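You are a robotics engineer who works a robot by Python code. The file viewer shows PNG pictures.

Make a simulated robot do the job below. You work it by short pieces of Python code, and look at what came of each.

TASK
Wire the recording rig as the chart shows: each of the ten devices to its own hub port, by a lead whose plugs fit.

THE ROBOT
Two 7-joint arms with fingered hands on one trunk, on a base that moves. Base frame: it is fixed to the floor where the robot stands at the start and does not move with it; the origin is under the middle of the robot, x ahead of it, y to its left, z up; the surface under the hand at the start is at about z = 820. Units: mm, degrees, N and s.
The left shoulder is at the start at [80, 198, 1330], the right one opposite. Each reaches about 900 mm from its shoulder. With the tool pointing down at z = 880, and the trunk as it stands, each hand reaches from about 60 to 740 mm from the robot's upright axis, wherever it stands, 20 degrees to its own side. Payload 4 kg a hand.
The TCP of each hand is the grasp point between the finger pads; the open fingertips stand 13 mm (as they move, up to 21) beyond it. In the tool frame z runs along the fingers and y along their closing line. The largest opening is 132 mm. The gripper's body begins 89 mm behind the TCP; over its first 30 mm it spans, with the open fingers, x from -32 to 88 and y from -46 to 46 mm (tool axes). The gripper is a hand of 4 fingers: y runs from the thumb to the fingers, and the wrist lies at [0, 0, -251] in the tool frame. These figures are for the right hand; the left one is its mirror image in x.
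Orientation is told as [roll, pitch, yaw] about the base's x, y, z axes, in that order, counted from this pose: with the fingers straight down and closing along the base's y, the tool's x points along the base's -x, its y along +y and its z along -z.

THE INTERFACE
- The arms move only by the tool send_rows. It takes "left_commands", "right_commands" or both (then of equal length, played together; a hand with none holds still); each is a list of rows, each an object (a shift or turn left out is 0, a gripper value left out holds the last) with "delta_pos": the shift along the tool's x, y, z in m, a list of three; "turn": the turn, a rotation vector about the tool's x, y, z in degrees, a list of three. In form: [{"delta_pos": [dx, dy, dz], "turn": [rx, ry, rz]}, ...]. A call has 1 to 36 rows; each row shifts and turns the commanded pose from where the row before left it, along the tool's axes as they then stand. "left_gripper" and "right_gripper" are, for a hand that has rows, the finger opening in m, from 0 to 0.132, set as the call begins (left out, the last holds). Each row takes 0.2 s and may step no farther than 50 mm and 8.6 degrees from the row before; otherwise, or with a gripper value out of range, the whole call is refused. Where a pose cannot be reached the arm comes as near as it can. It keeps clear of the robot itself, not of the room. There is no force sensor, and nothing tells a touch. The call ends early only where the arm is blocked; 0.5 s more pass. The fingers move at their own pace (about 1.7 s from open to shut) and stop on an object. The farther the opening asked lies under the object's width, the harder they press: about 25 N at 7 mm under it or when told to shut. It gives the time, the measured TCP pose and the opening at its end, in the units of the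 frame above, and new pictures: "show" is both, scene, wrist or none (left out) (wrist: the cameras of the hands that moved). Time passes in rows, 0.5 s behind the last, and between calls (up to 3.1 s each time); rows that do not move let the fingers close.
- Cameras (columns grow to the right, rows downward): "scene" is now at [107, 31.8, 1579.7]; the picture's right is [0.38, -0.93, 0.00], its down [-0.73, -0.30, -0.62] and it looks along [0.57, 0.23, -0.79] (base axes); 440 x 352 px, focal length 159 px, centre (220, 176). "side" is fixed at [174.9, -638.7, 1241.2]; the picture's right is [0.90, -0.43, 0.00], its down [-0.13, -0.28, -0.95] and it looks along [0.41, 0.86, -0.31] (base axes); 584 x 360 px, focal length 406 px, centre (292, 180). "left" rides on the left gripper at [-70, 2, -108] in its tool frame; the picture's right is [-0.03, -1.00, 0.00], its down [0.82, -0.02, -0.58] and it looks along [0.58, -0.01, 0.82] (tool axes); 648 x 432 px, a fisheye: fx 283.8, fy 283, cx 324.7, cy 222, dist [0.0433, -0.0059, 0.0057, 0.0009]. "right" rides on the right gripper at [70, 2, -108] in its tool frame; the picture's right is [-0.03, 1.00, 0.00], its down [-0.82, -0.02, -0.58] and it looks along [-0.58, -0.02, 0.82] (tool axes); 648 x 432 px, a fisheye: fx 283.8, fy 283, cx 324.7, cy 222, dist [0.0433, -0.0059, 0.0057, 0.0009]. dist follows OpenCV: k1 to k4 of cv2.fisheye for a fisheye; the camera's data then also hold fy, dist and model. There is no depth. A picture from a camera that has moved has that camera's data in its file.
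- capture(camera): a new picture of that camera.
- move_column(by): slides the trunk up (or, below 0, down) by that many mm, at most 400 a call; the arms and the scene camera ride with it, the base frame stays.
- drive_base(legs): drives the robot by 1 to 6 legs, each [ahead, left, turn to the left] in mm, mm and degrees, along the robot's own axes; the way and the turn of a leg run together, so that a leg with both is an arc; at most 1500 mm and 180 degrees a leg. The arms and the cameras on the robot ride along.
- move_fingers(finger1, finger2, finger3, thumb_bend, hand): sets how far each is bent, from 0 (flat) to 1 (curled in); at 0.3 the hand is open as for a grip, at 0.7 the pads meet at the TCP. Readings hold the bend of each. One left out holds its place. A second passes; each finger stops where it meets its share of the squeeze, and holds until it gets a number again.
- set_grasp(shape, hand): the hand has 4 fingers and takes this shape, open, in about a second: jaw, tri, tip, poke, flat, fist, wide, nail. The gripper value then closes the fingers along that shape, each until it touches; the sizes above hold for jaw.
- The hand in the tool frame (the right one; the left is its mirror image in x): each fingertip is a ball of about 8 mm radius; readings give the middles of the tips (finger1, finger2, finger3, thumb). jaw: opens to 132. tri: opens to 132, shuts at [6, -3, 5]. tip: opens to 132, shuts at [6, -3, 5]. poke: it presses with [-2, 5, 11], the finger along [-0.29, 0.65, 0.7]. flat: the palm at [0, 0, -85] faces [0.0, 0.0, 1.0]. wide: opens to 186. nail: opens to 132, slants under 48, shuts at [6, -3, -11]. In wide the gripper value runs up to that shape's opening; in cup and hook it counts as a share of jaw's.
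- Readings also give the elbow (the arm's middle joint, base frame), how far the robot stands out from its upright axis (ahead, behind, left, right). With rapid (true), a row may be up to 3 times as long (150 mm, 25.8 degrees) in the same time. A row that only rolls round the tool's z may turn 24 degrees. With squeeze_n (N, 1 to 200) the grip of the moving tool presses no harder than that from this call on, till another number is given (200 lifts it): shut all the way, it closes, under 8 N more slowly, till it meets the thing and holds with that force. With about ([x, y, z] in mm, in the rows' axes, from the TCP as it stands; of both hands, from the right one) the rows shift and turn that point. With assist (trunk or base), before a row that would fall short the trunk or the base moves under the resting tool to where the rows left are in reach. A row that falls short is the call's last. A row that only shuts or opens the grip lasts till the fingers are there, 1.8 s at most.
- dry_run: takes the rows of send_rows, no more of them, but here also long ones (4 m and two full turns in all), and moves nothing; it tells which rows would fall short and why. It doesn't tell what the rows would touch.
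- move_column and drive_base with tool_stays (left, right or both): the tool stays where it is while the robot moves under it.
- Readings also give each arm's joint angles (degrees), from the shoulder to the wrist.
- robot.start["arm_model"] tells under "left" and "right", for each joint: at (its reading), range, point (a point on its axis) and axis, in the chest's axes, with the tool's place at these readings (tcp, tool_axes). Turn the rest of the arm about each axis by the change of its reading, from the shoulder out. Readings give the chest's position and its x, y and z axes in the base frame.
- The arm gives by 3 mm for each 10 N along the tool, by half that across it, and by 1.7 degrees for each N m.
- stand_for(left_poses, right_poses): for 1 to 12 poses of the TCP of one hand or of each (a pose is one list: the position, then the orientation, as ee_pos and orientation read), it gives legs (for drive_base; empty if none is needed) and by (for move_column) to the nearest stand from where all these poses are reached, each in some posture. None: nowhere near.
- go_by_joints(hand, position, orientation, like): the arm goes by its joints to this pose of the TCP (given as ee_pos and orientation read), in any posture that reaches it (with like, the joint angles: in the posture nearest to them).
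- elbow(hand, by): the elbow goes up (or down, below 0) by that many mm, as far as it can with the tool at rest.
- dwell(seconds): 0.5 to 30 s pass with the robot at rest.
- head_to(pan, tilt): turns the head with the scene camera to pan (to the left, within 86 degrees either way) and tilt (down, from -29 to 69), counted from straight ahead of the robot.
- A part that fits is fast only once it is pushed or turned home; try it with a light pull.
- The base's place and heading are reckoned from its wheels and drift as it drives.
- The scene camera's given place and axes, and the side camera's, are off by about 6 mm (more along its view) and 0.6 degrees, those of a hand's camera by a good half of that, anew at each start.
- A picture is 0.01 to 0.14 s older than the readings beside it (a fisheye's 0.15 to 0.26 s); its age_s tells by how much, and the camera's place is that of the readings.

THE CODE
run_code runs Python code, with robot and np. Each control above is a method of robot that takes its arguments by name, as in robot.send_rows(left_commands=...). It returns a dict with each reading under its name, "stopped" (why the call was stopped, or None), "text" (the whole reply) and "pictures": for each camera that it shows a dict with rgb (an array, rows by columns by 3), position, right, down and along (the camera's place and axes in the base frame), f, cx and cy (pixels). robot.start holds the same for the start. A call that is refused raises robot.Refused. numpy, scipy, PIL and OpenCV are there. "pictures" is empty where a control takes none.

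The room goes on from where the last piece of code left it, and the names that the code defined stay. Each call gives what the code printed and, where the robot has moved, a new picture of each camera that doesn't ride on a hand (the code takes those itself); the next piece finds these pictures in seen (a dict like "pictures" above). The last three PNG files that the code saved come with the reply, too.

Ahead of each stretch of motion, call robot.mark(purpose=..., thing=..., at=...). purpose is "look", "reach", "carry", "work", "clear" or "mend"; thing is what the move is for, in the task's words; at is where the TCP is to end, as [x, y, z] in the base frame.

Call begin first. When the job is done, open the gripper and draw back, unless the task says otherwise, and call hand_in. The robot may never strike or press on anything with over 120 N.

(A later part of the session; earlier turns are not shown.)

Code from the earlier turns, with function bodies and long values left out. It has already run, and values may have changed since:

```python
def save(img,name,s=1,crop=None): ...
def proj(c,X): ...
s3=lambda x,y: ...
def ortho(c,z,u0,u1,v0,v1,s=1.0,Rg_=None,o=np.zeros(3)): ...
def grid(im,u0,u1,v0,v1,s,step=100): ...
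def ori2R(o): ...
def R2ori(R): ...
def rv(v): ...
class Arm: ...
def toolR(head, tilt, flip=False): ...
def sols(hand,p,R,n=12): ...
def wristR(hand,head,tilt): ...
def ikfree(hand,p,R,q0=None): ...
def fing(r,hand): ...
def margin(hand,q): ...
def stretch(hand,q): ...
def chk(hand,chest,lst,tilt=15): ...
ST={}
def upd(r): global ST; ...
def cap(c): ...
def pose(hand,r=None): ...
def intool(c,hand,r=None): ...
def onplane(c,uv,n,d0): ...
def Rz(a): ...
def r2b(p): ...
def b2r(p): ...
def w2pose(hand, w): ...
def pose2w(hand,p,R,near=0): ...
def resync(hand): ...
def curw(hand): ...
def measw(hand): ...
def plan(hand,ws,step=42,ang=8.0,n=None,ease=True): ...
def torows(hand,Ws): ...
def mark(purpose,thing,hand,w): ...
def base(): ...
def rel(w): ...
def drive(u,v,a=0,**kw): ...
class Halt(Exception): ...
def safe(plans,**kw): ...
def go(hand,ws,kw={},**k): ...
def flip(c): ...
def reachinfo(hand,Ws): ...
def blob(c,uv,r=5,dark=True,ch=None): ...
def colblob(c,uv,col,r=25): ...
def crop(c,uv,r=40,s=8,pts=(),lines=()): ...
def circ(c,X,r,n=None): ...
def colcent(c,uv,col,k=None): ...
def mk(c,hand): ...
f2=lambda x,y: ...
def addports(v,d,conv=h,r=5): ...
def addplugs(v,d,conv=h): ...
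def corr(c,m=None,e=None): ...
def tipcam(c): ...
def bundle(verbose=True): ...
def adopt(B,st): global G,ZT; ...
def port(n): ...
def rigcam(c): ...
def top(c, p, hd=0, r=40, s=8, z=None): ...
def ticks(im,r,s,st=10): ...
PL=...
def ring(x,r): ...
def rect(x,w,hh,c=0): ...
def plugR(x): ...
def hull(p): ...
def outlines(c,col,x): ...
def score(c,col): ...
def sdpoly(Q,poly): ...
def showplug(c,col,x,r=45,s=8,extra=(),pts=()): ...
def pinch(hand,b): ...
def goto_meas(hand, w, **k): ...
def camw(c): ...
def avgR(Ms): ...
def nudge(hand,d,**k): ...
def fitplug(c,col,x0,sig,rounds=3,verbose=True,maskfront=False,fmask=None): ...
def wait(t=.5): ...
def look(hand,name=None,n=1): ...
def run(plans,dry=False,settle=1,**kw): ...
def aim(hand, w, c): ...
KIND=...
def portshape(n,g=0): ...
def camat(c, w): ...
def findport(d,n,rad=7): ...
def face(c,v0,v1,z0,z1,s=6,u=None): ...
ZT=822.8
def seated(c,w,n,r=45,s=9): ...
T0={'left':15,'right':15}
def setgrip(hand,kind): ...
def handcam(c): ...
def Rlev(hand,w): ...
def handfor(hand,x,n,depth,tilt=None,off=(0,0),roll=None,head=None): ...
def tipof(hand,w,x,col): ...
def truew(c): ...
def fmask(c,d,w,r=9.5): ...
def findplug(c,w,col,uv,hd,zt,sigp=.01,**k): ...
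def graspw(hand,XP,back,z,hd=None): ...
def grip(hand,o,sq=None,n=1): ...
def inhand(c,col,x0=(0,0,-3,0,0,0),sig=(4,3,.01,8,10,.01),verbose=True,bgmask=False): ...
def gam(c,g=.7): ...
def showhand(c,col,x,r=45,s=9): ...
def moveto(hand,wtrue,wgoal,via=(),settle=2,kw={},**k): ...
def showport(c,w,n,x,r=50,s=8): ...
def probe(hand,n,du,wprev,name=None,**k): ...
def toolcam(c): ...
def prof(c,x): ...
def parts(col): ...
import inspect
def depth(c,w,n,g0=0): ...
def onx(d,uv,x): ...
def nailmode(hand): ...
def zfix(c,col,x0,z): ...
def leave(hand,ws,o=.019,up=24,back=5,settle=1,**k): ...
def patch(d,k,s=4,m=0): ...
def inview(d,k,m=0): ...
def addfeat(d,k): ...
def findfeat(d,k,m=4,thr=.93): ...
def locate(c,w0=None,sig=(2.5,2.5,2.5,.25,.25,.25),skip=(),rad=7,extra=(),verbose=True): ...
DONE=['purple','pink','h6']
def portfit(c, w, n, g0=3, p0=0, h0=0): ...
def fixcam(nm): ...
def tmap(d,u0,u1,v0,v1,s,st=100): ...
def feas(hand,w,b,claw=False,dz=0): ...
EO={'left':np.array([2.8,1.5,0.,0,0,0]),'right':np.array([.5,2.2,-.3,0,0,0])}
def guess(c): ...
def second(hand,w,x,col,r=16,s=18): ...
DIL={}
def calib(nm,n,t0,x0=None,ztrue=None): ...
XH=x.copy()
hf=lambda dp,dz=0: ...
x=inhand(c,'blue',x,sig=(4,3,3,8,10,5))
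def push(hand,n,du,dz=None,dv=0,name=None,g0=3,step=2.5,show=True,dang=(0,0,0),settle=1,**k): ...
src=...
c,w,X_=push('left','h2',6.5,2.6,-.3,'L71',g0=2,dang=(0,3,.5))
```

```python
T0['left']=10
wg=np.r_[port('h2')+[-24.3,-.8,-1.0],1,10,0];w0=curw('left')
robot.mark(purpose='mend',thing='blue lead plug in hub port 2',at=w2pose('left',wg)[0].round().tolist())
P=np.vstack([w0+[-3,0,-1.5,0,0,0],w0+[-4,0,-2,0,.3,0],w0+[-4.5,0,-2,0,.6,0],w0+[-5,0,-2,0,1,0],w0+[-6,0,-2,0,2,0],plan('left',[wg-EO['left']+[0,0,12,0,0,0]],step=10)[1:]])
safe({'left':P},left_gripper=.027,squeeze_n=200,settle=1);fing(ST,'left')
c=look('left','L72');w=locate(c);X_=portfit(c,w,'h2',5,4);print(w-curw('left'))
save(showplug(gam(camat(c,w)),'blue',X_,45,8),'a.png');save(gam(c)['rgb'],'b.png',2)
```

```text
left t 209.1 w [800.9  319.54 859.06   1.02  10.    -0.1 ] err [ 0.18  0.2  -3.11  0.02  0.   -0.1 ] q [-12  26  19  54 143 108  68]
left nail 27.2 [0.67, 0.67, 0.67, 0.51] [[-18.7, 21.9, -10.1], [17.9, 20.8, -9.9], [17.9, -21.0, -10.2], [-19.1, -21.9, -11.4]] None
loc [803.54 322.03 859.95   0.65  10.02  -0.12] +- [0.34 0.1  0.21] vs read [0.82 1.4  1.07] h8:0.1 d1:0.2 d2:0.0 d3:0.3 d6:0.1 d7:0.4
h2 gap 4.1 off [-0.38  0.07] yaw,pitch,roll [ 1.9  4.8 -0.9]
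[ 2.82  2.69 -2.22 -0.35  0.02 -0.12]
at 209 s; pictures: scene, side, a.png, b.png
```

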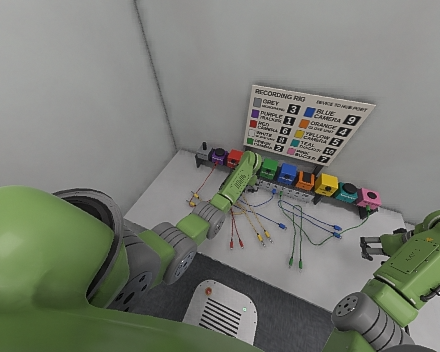

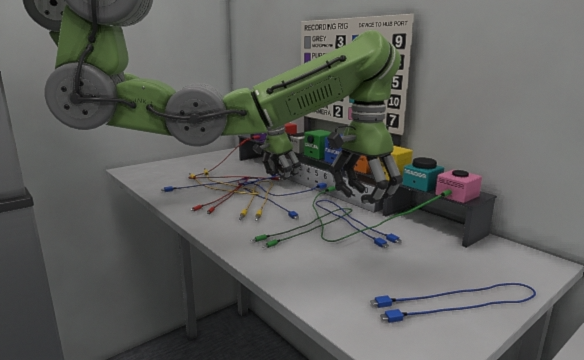

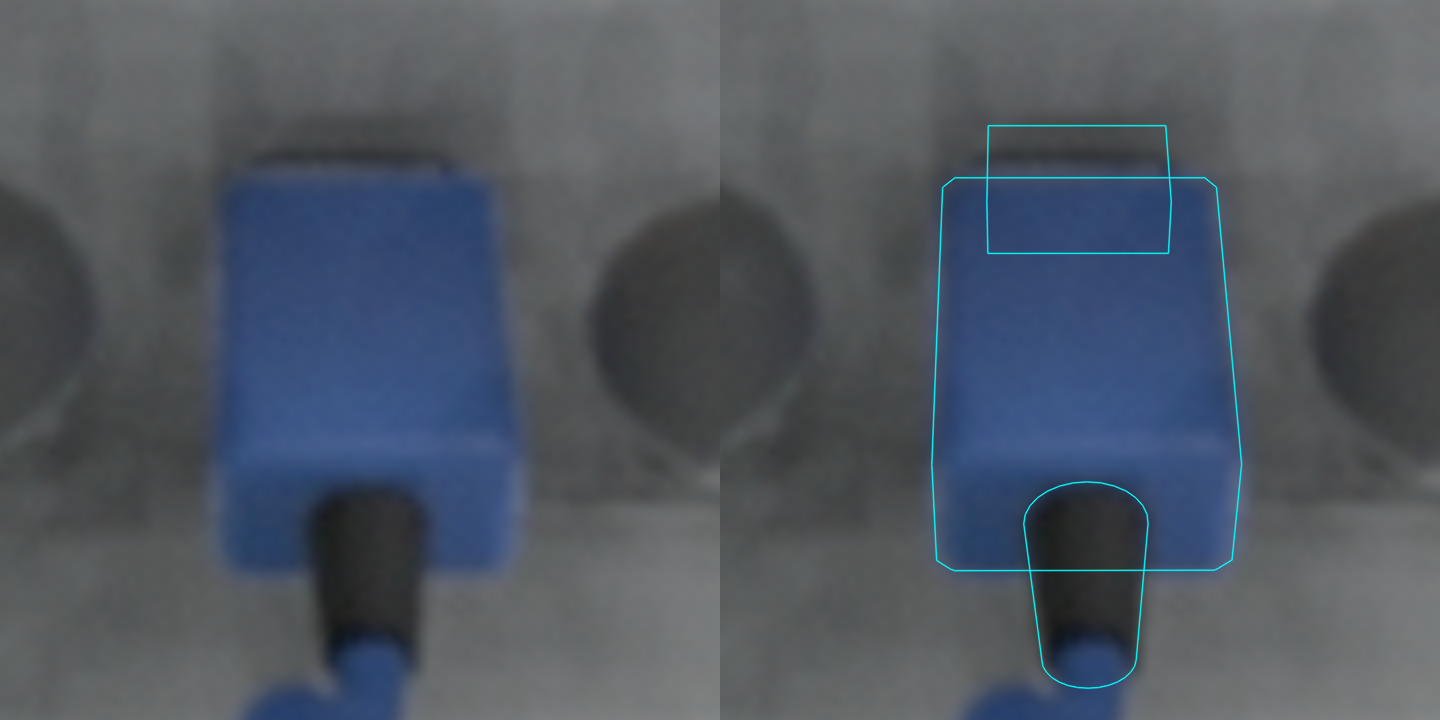

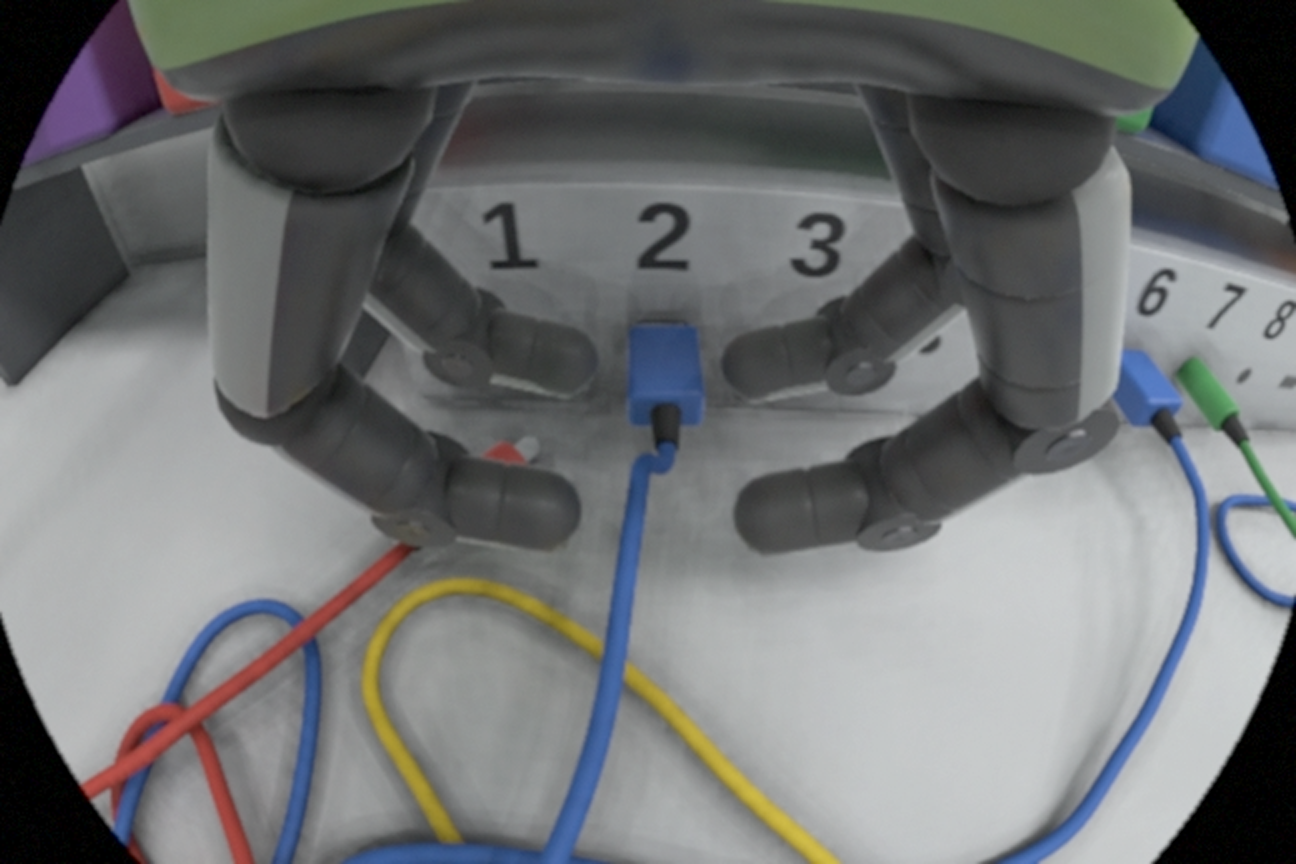

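```python
wg=np.array([805.,321.1,849.6,1.2,10,-.5])
moveto('left',w,wg,step=8,settle=0)
safe({'left':np.array([curw('left')]*1)},settle=0,left_gripper=0,squeeze_n=200);fing(ST,'left')
c=look('left','L73');w=locate(c);X_=portfit(c,w,'h2',4,4);print(w-curw('left'));EO['left']=w-curw('left');EO['left'][3:]=0
mark('work','blue lead plug into hub port 2','left',wg+[4.5,0,1,0,0,0])
ex=np.radians(X_[3:5]-[0,1])*23
go('left',[curw('left')+[.5,ex[0],ex[1],-X_[3],0,0]],kw=dict(settle=0))
c,w,X_=push('left','h2',8,3.4,0,'L74',g0=2)
```

```text
left t 210.2 w [802.45 318.87 848.93   1.45   9.9   -0.49] err [ 0.27  0.46 -2.88 -0.1  -0.08 -0.12] q [-12  27  17  54 145 106  70]
left t 212.4 w [802.62 319.14 848.73   1.45   9.9   -0.49] err [ 0.44  0.73 -3.08 -0.1  -0.08 -0.12] q [-12  27  17  53 145 106  70]
left nail 4.5 [0.77, 0.72, 0.72, 0.86] [[-18.6, 3.4, -11.7], [17.8, 15.2, -12.0], [17.7, -13.7, -12.2], [-18.3, -6.0, -12.5]] None
loc [804.96 320.94 848.81   1.1    9.84  -0.47] +- [0.34 0.11 0.18] vs read [1.17 1.55 0.24] d1:0.1 d2:0.0 d3:0.3 d6:0.2
h2 gap 3.8 off [-0.3   0.03] yaw,pitch,roll [ 1.3  2.2 -1.7]
[ 2.78  2.53 -3.01 -0.45 -0.14 -0.09]
left t 213.0 w [802.38 320.12 850.28   0.37   9.7   -0.39] err [-0.31  1.18 -2.01  0.16 -0.28 -0.02] q [-12  27  17  53 145 106  68]
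left t 214.5 w [807.52 319.47 849.29   0.44   9.4   -0.59] err [-3.16  0.53 -6.4   0.23 -0.58 -0.21] q [-12  29  16  51 146 105  69]
h2 gap 1.8 off [-0.23 -0.  ] yaw,pitch,roll [ 1.6 -0.5  1.5]
w [807.52 320.99 850.05   0.13   9.38  -0.49] give [-5.9 -0.5 -2.6] ['h8', 'd2', 'd3', 'd6', 'd7'] [ 13.9 -13.7]
at 215 s; pictures: scene, side, a.png
```

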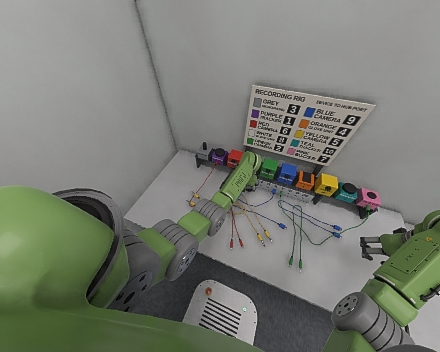

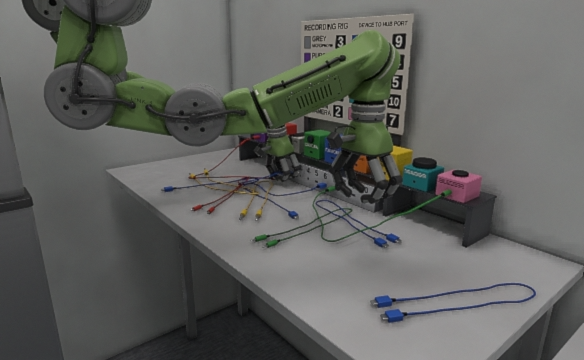

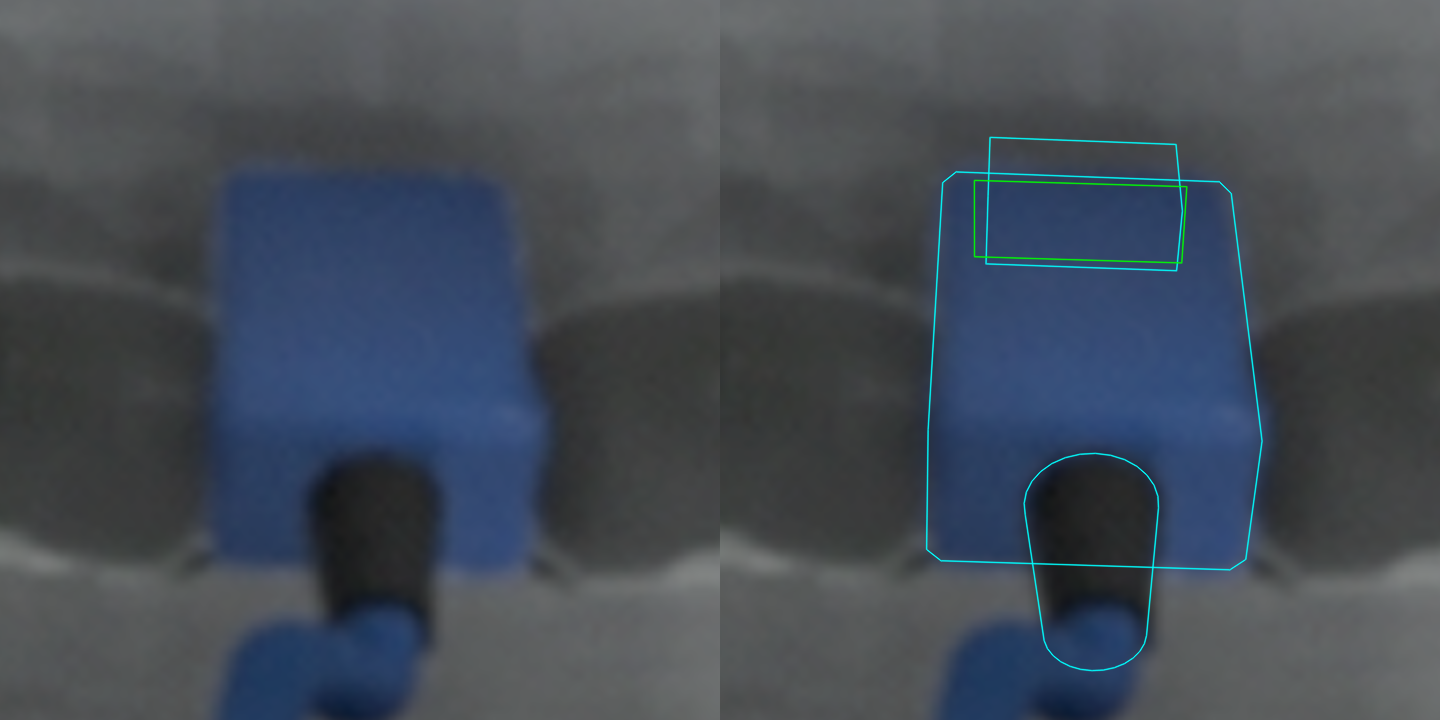

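```python
c,w,X_=push('left','h2',4.5,1.5,.5,'L75',g0=1,settle=2)
```

```text
left t 215.6 w [808.54 320.01 850.24   0.36   9.2   -0.49] err [-6.65  0.57 -6.95  0.15 -0.78 -0.12] q [-12  30  16  50 146 105  69]
h2 gap -0.8 off [-0.26 -0.  ] yaw,pitch,roll [ 0.3 -0.6  1.8]
w [810.49 321.33 850.03   0.09   9.22  -0.44] give [-7.5 -0.6 -4.1] ['d2', 'd3', 'd6'] [ 13.9 -13.7]
at 216 s; pictures: scene, side, a.png
```

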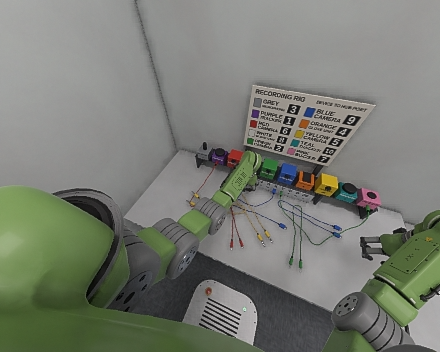

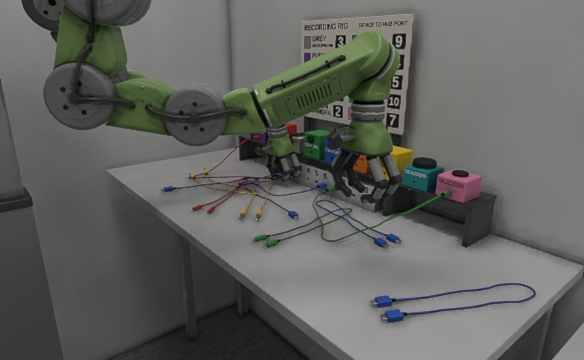

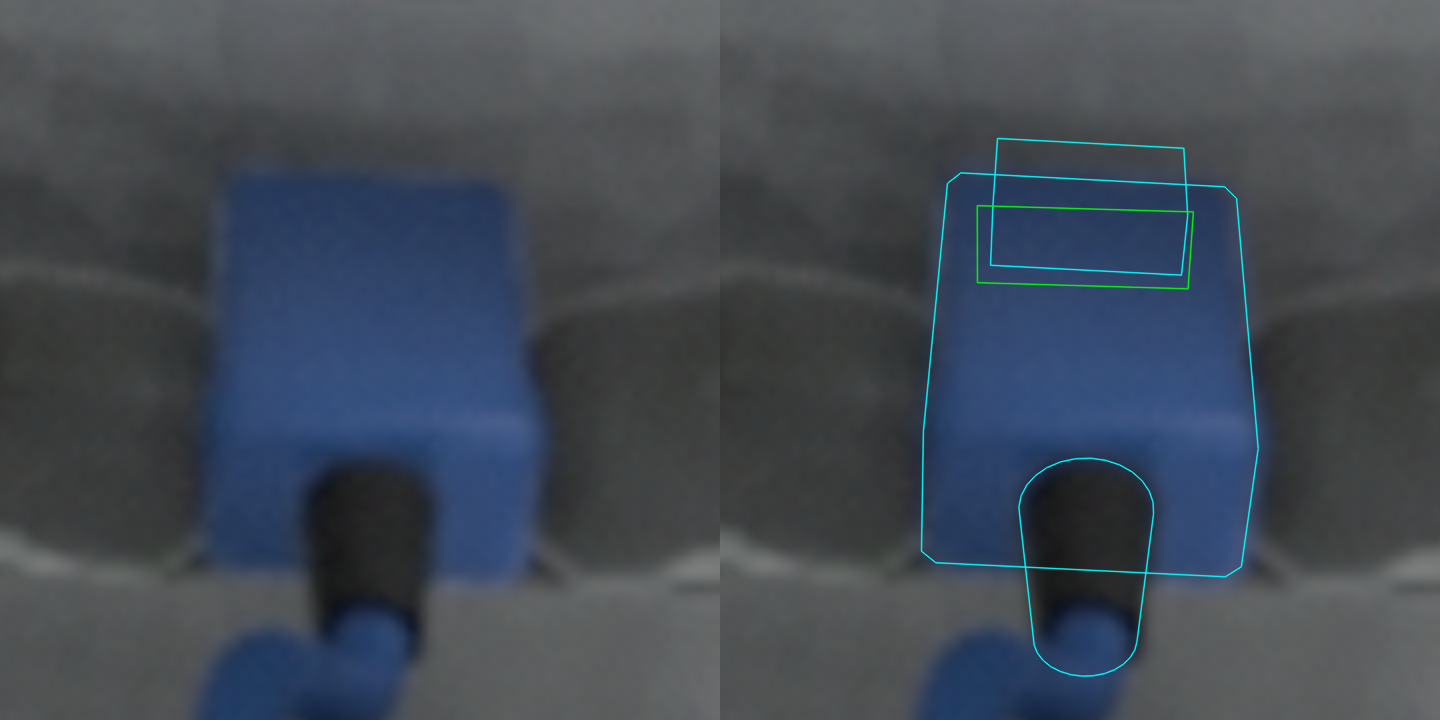

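```python
def tug(hand,n,w,name=None,pull=2.0):
    e_=w-curw(hand)-EO[hand]
    go(hand,[curw(hand)+[e_[0]-pull,0,e_[2]-.4*pull,0,0,0]],step=6,kw=dict(settle=0))
    c=look(hand,name);w2=locate(c,skip=[n],verbose=False);X_=portfit(c,w2,n,0);print('tug: hand moved',(w2-w)[:3].round(2),'give',(w2-curw(hand)-EO[hand])[:3].round(1))
    return c,w2,X_
c,w2,X_=tug('left','h2',w,'L76')
assert w2[0]-w[0]>-.9
DONE.append('h2');T0['left']=12
XR=np.array([789,367,828.6,-29.6,0,0]);wg=graspw('left',XR,4,830.5);wh=wg+[0,0,34,0,0,0]
EO['left']=np.array([3.2,2.2,-1.5,0,0,0])
P,kw=leave('left',[wh-EO['left']+[2,-12,10,8,0,0],wh-EO['left']],o=.025,up=26,back=5,settle=1,step=30)
mark('reach','red lead plug','left',wg)
safe({'left':P},**kw)
c=look('left','L77');w=locate(c);XR=findplug(c,w,'red',XR[:3],XR[3],ZT);print(w-curw('left'))
save(gam(c)['rgb'],'b.png',2);save(tmap(camat(c,w),700,840,290,450,6,20),'a.png')
```

```text
left t 216.6 w [808.15 320.52 849.48   0.17   9.7   -0.39] err [ 2.43  1.07 -2.76 -0.04 -0.28 -0.02] q [-12  28  16  52 145 105  68]
h2 gap -0.9 off [-0.19  0.  ] yaw,pitch,roll [-0.1 -0.3  2.2]
tug: hand moved [-0.7   0.31  0.15] give [ 1.3 -0.3  1. ]
left t 219.8 w [784.14 367.87 862.85 -29.48  11.8   -0.1 ] err [ 1.82  1.1  -3.15  0.12 -0.2  -0.1 ] q [ -3  18  25  59 149 111  28]
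loc [786.46 368.73 863.98 -29.54  11.85   0.21] +- [0.47 0.2  0.32] vs read [2.52 0.75 0.55] h1:0.1 h3:0.2 h4:0.1 d1:0.3 d2:0.1 d3:0.1
plug [790.47 366.9  828.6  -31.14  -0.    -0.  ] +- [0.05 0.04 0.01 0.13 0.01 0.01] rms 0.116
[ 4.14  1.95 -2.02  0.06 -0.15  0.21]
at 220 s; pictures: scene, side, b.png, a.png
```

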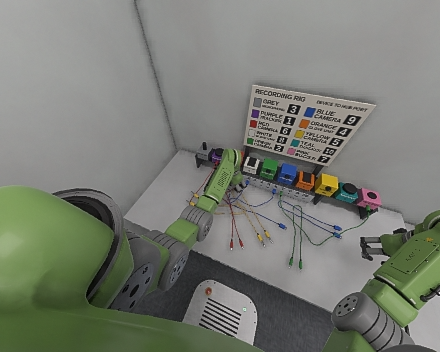

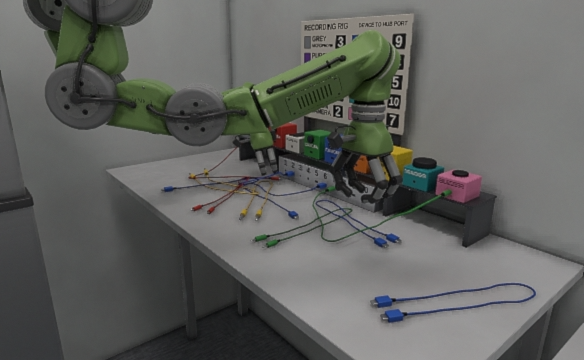

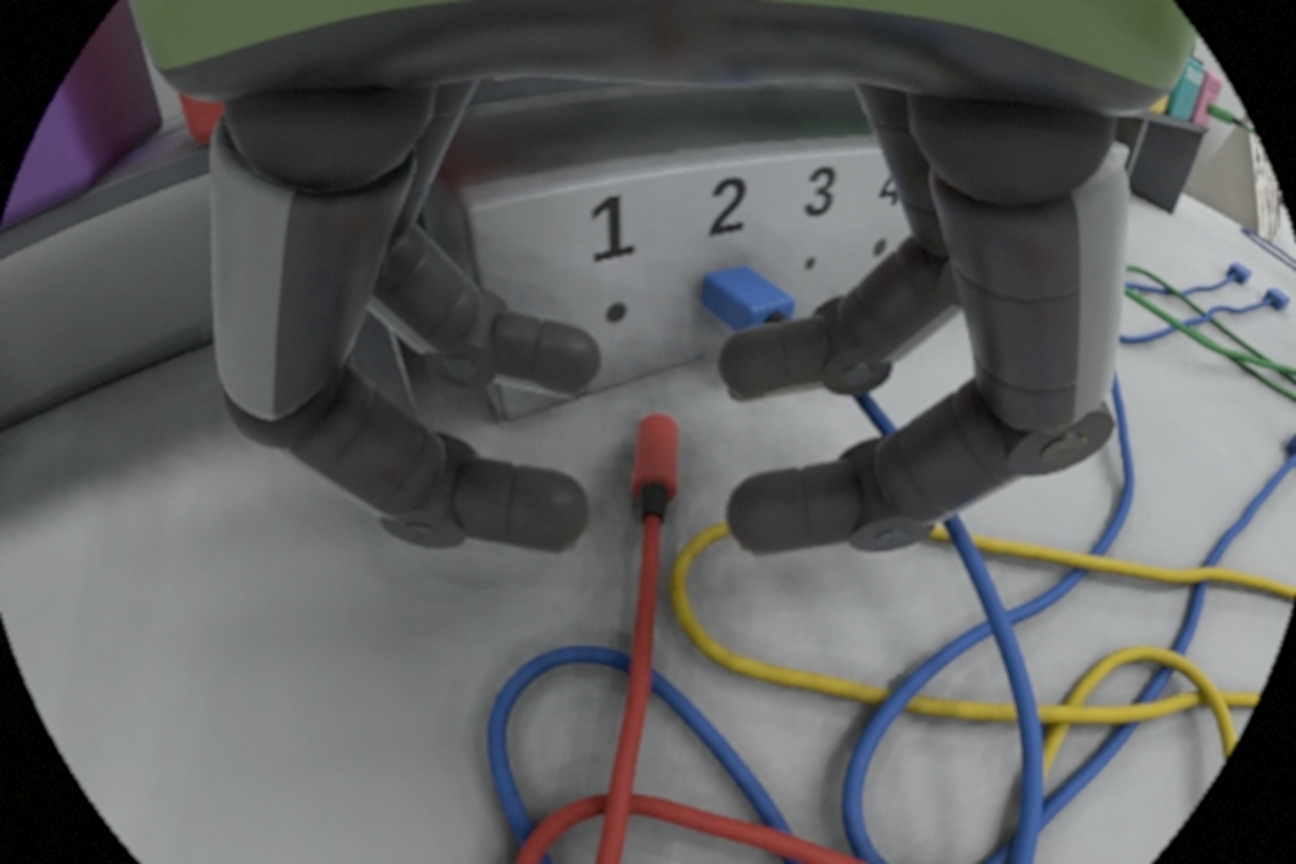

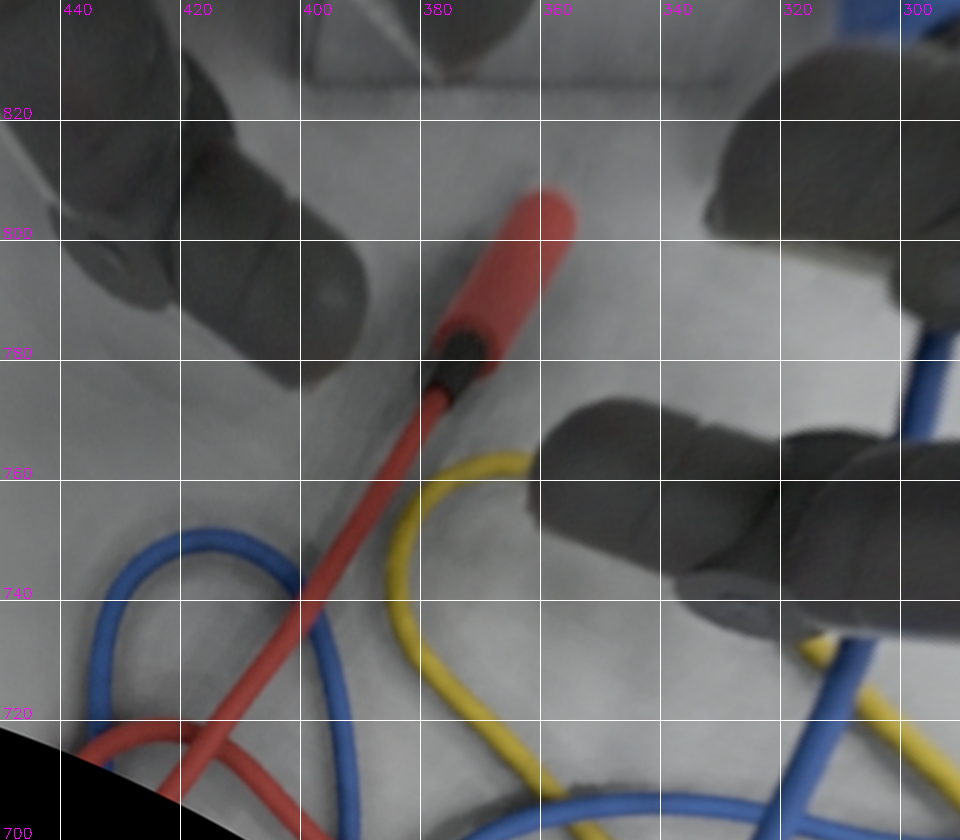

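```python
def down(hand,w,X,col,back=4.5,z=830.6,roll=0,o=None,name=None,hd=None):
    wg=graspw(hand,X,back,z,hd);wg[5]=roll;kw={} if o is None else {hand+'_gripper':o}
    moveto(hand,w,wg,via=[wg+[0,0,13,0,0,0]],step=12,settle=1,kw=kw)
    c=look(hand,name);x=inhand(c,col,[back,0,PL[col]['r']-9,X[3]-wg[3],0,-roll if col=='blue' else 0],sig=(4,3,3,8,3,3 if col=='blue' else .01),bgmask=True)
    save(showhand(c,col,x),'a.png');save(gam(c)['rgb'],'b.png',1.5);return c,x
def take(hand,col,x,goal,thing,shift=(0,0,0),sq=5,lift=(0,0,26),name=None):
    w0=curw(hand);w1=w0+np.r_[Rz(w0[3])@np.array(shift,float),0,0,0]
    if np.abs(shift).max()>0: safe({hand:np.array([w1])},settle=0)
    safe({hand:np.array([w1])},settle=0,squeeze_n=sq,**{hand+'_gripper':0});fing(ST,hand)
    mark('carry',thing,hand,handfor(hand,x,goal,-8))
    go(hand,[w1+np.r_[lift,0,0,0]],step=8,kw=dict(settle=0));fing(ST,hand)
    c=look(hand,name);x=inhand(c,col,x,sig=(4,3,3,8,8,5 if col=='blue' else .01));save(showhand(c,col,x),'a.png');save(gam(c)['rgb'],'b.png',1.5);return c,x
c,x=down('left',w,XR,'red',o=.019,name='L78');w=locate(c)
```

```text
left t 221.2 w [785.   368.77 833.8  -31.3   12.    -0.2 ] err [ 2.52  1.49  1.18 -0.1  -0.15  0.02] q [ -3  20  21  56 153 104  28]
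inhand [ 3.47 -0.46 -6.33  0.21 -5.02  0.  ] gap 19.9 tips y 180.7 ctr y 186.7 cord -0 rms 0.061
loc [787.26 369.26 834.85 -31.32  11.98  -0.2 ] +- [0.67 0.3  0.37] vs read [0.78 0.56 0.92] h1:0.0 h3:0.0
at 221 s; pictures: scene, side, a.png, b.png
```

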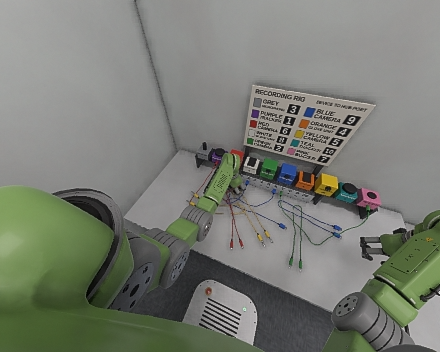

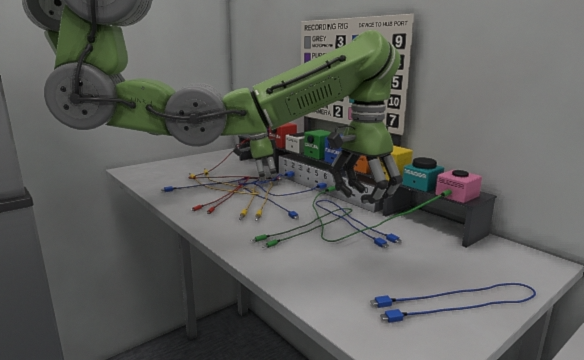

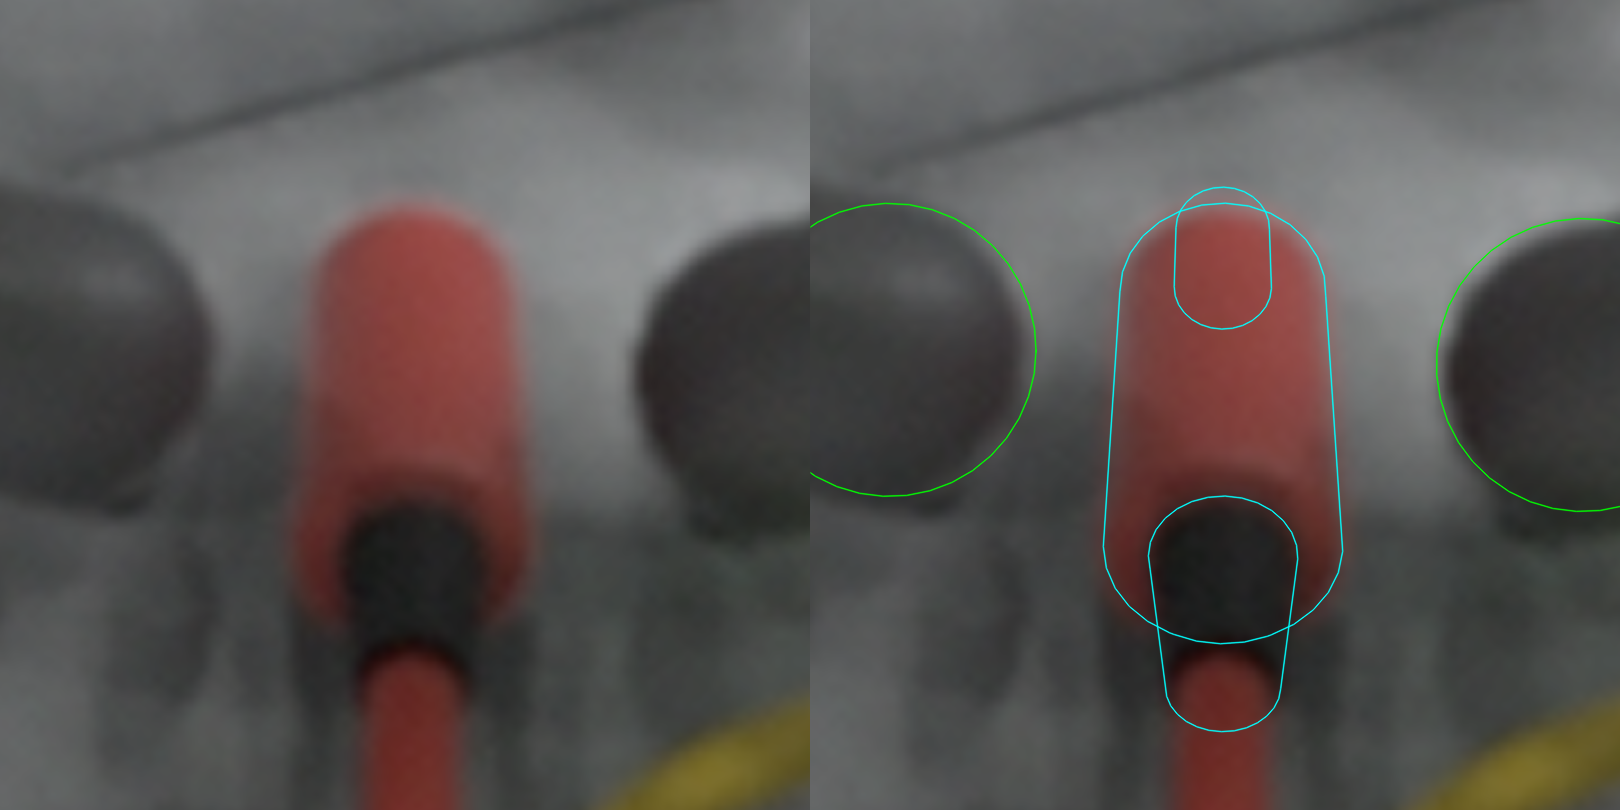

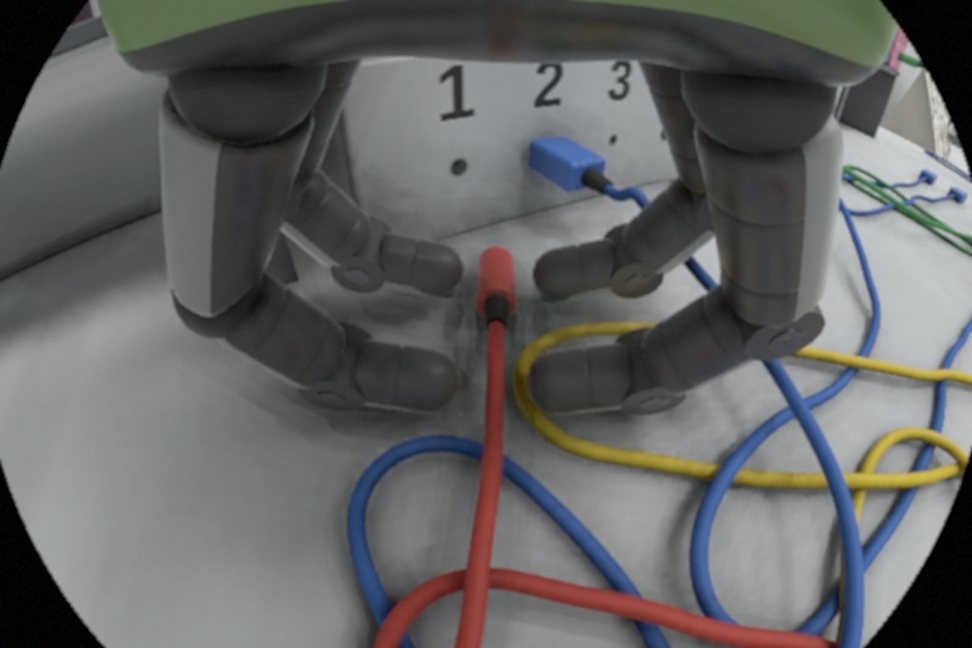

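```python
import inspect
c=look('left','L79');w=locate(c);print(curw('left'),measw('left'))
x=inhand(c,'red',x,sig=(4,3,3,8,3,.01),bgmask=True);print(x)
save(showhand(c,'red',x),'a.png');save(gam(c)['rgb'],'b.png',1.5)
sd=fixcam('side');sc=fixcam('scene')
save(np.hstack([crop(gam(sd),proj(sd,w[:3])[0],30,12),crop(gam(sc),proj(sc,w[:3])[0],30,12)]),'c.png')
fing(ST,'left')
```

```text
loc [787.28 369.25 834.84 -31.31  11.98  -0.21] +- [0.67 0.3  0.37] vs read [0.8  0.55 0.91] h1:0.0 h3:0.0
[782.47 367.28 832.62 -31.2   12.15  -0.21] [785.   368.77 833.8  -31.3   12.    -0.2 ]
inhand [ 3.46 -0.46 -6.37  0.27 -5.15  0.  ] gap 19.9 tips y 180.7 ctr y 186.8 cord -0 rms 0.061
[ 3.46 -0.46 -6.37  0.27 -5.15  0.  ]
left nail 19.3 [0.71, 0.68, 0.7, 0.55] [[-18.0, 15.5, -11.8], [18.8, 19.0, -10.0], [18.1, -16.8, -10.7], [-19.0, -16.3, -11.7]] None
at 221 s; pictures: a.png, b.png, c.png
```

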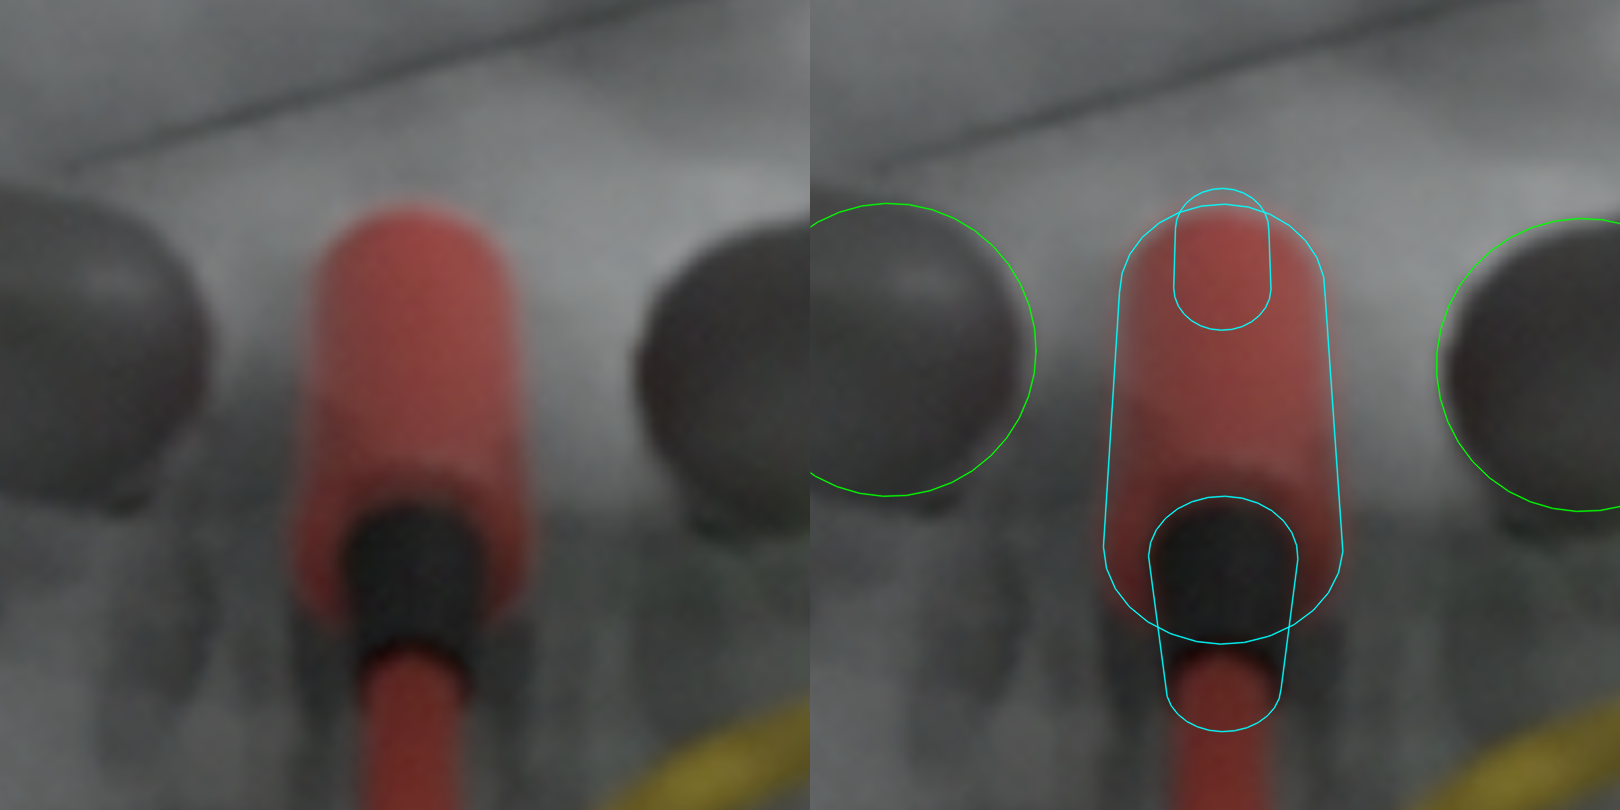

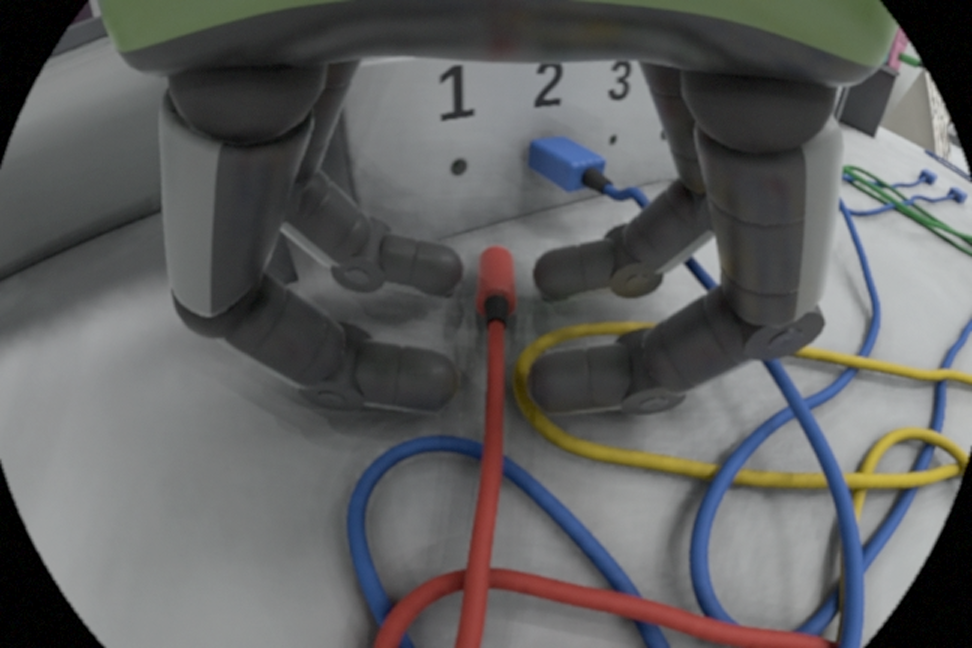

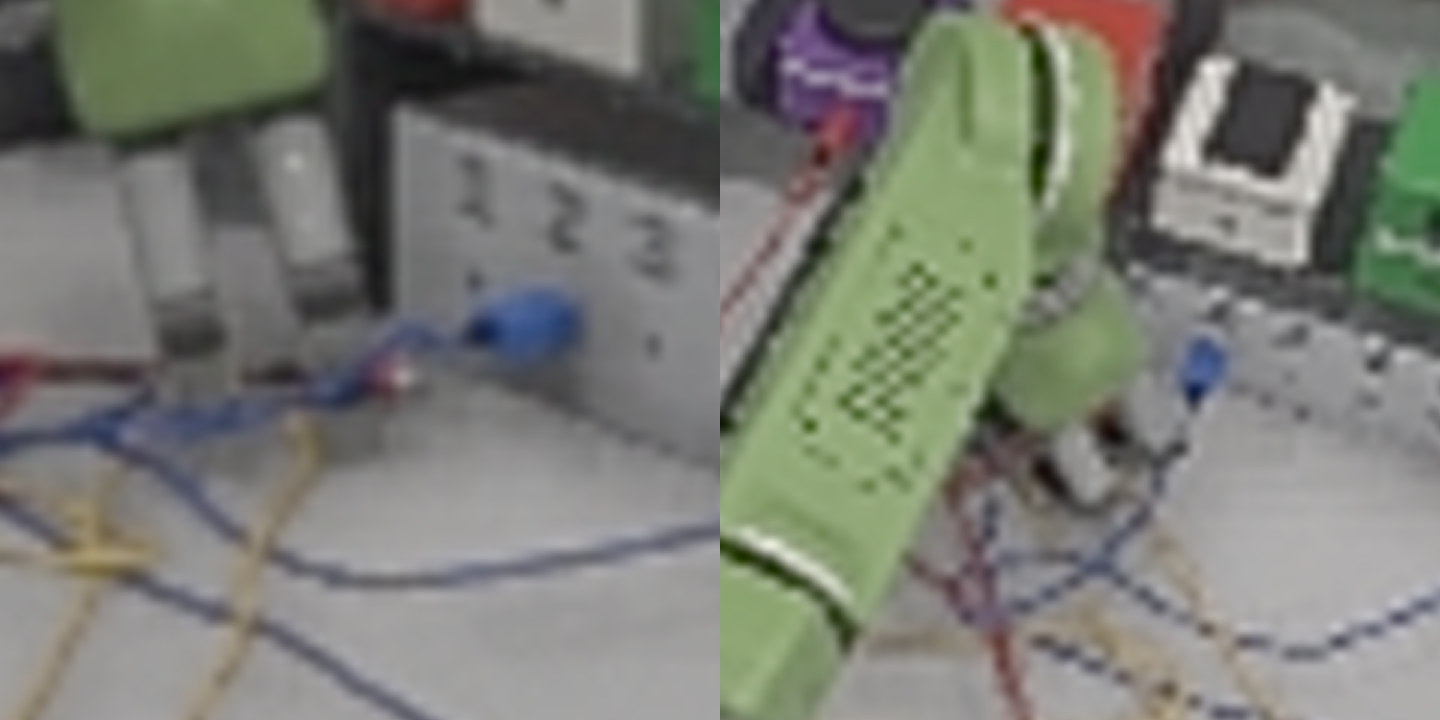

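```python
mark('reach','red lead plug for hub port 1','left',[787,369,832,-31,12,-4])
go('left',[curw('left')+[0,0,-1.2,0,0,-4.5]],step=6,kw=dict(settle=1));fing(ST,'left')
c=look('left','L80');w=locate(c)
x=inhand(c,'red',x+[0,0,1.5,0,0,0],sig=(4,3,3,8,3,.01),bgmask=True)
save(showhand(c,'red',x),'a.png');save(gam(c)['rgb'],'b.png',1.5)
```

```text
left t 221.9 w [786.18 369.91 835.8  -31.27  12.13  -4.2 ] err [ 3.7   2.63  4.38 -0.07 -0.02  0.51] q [ -1  22  20  54 156 106  26]
left nail 19.6 [0.69, 0.7, 0.7, 0.55] [[-17.6, 18.6, -10.2], [17.7, 18.3, -11.3], [18.1, -16.8, -10.7], [-18.3, -16.2, -12.0]] None
loc [787.34 370.13 836.43 -31.24  12.04  -3.82] +- [0.52 0.26 0.27] vs read [1.56 1.13 1.52] h1:0.1 h3:0.1 d1:0.3 d2:0.2
inhand [ 4.29 -0.81 -8.53  0.45 -4.61  0.  ] gap 19.5 tips y 180.7 ctr y 189.3 cord 2 rms 0.058
at 222 s; pictures: scene, side, a.png, b.png
```

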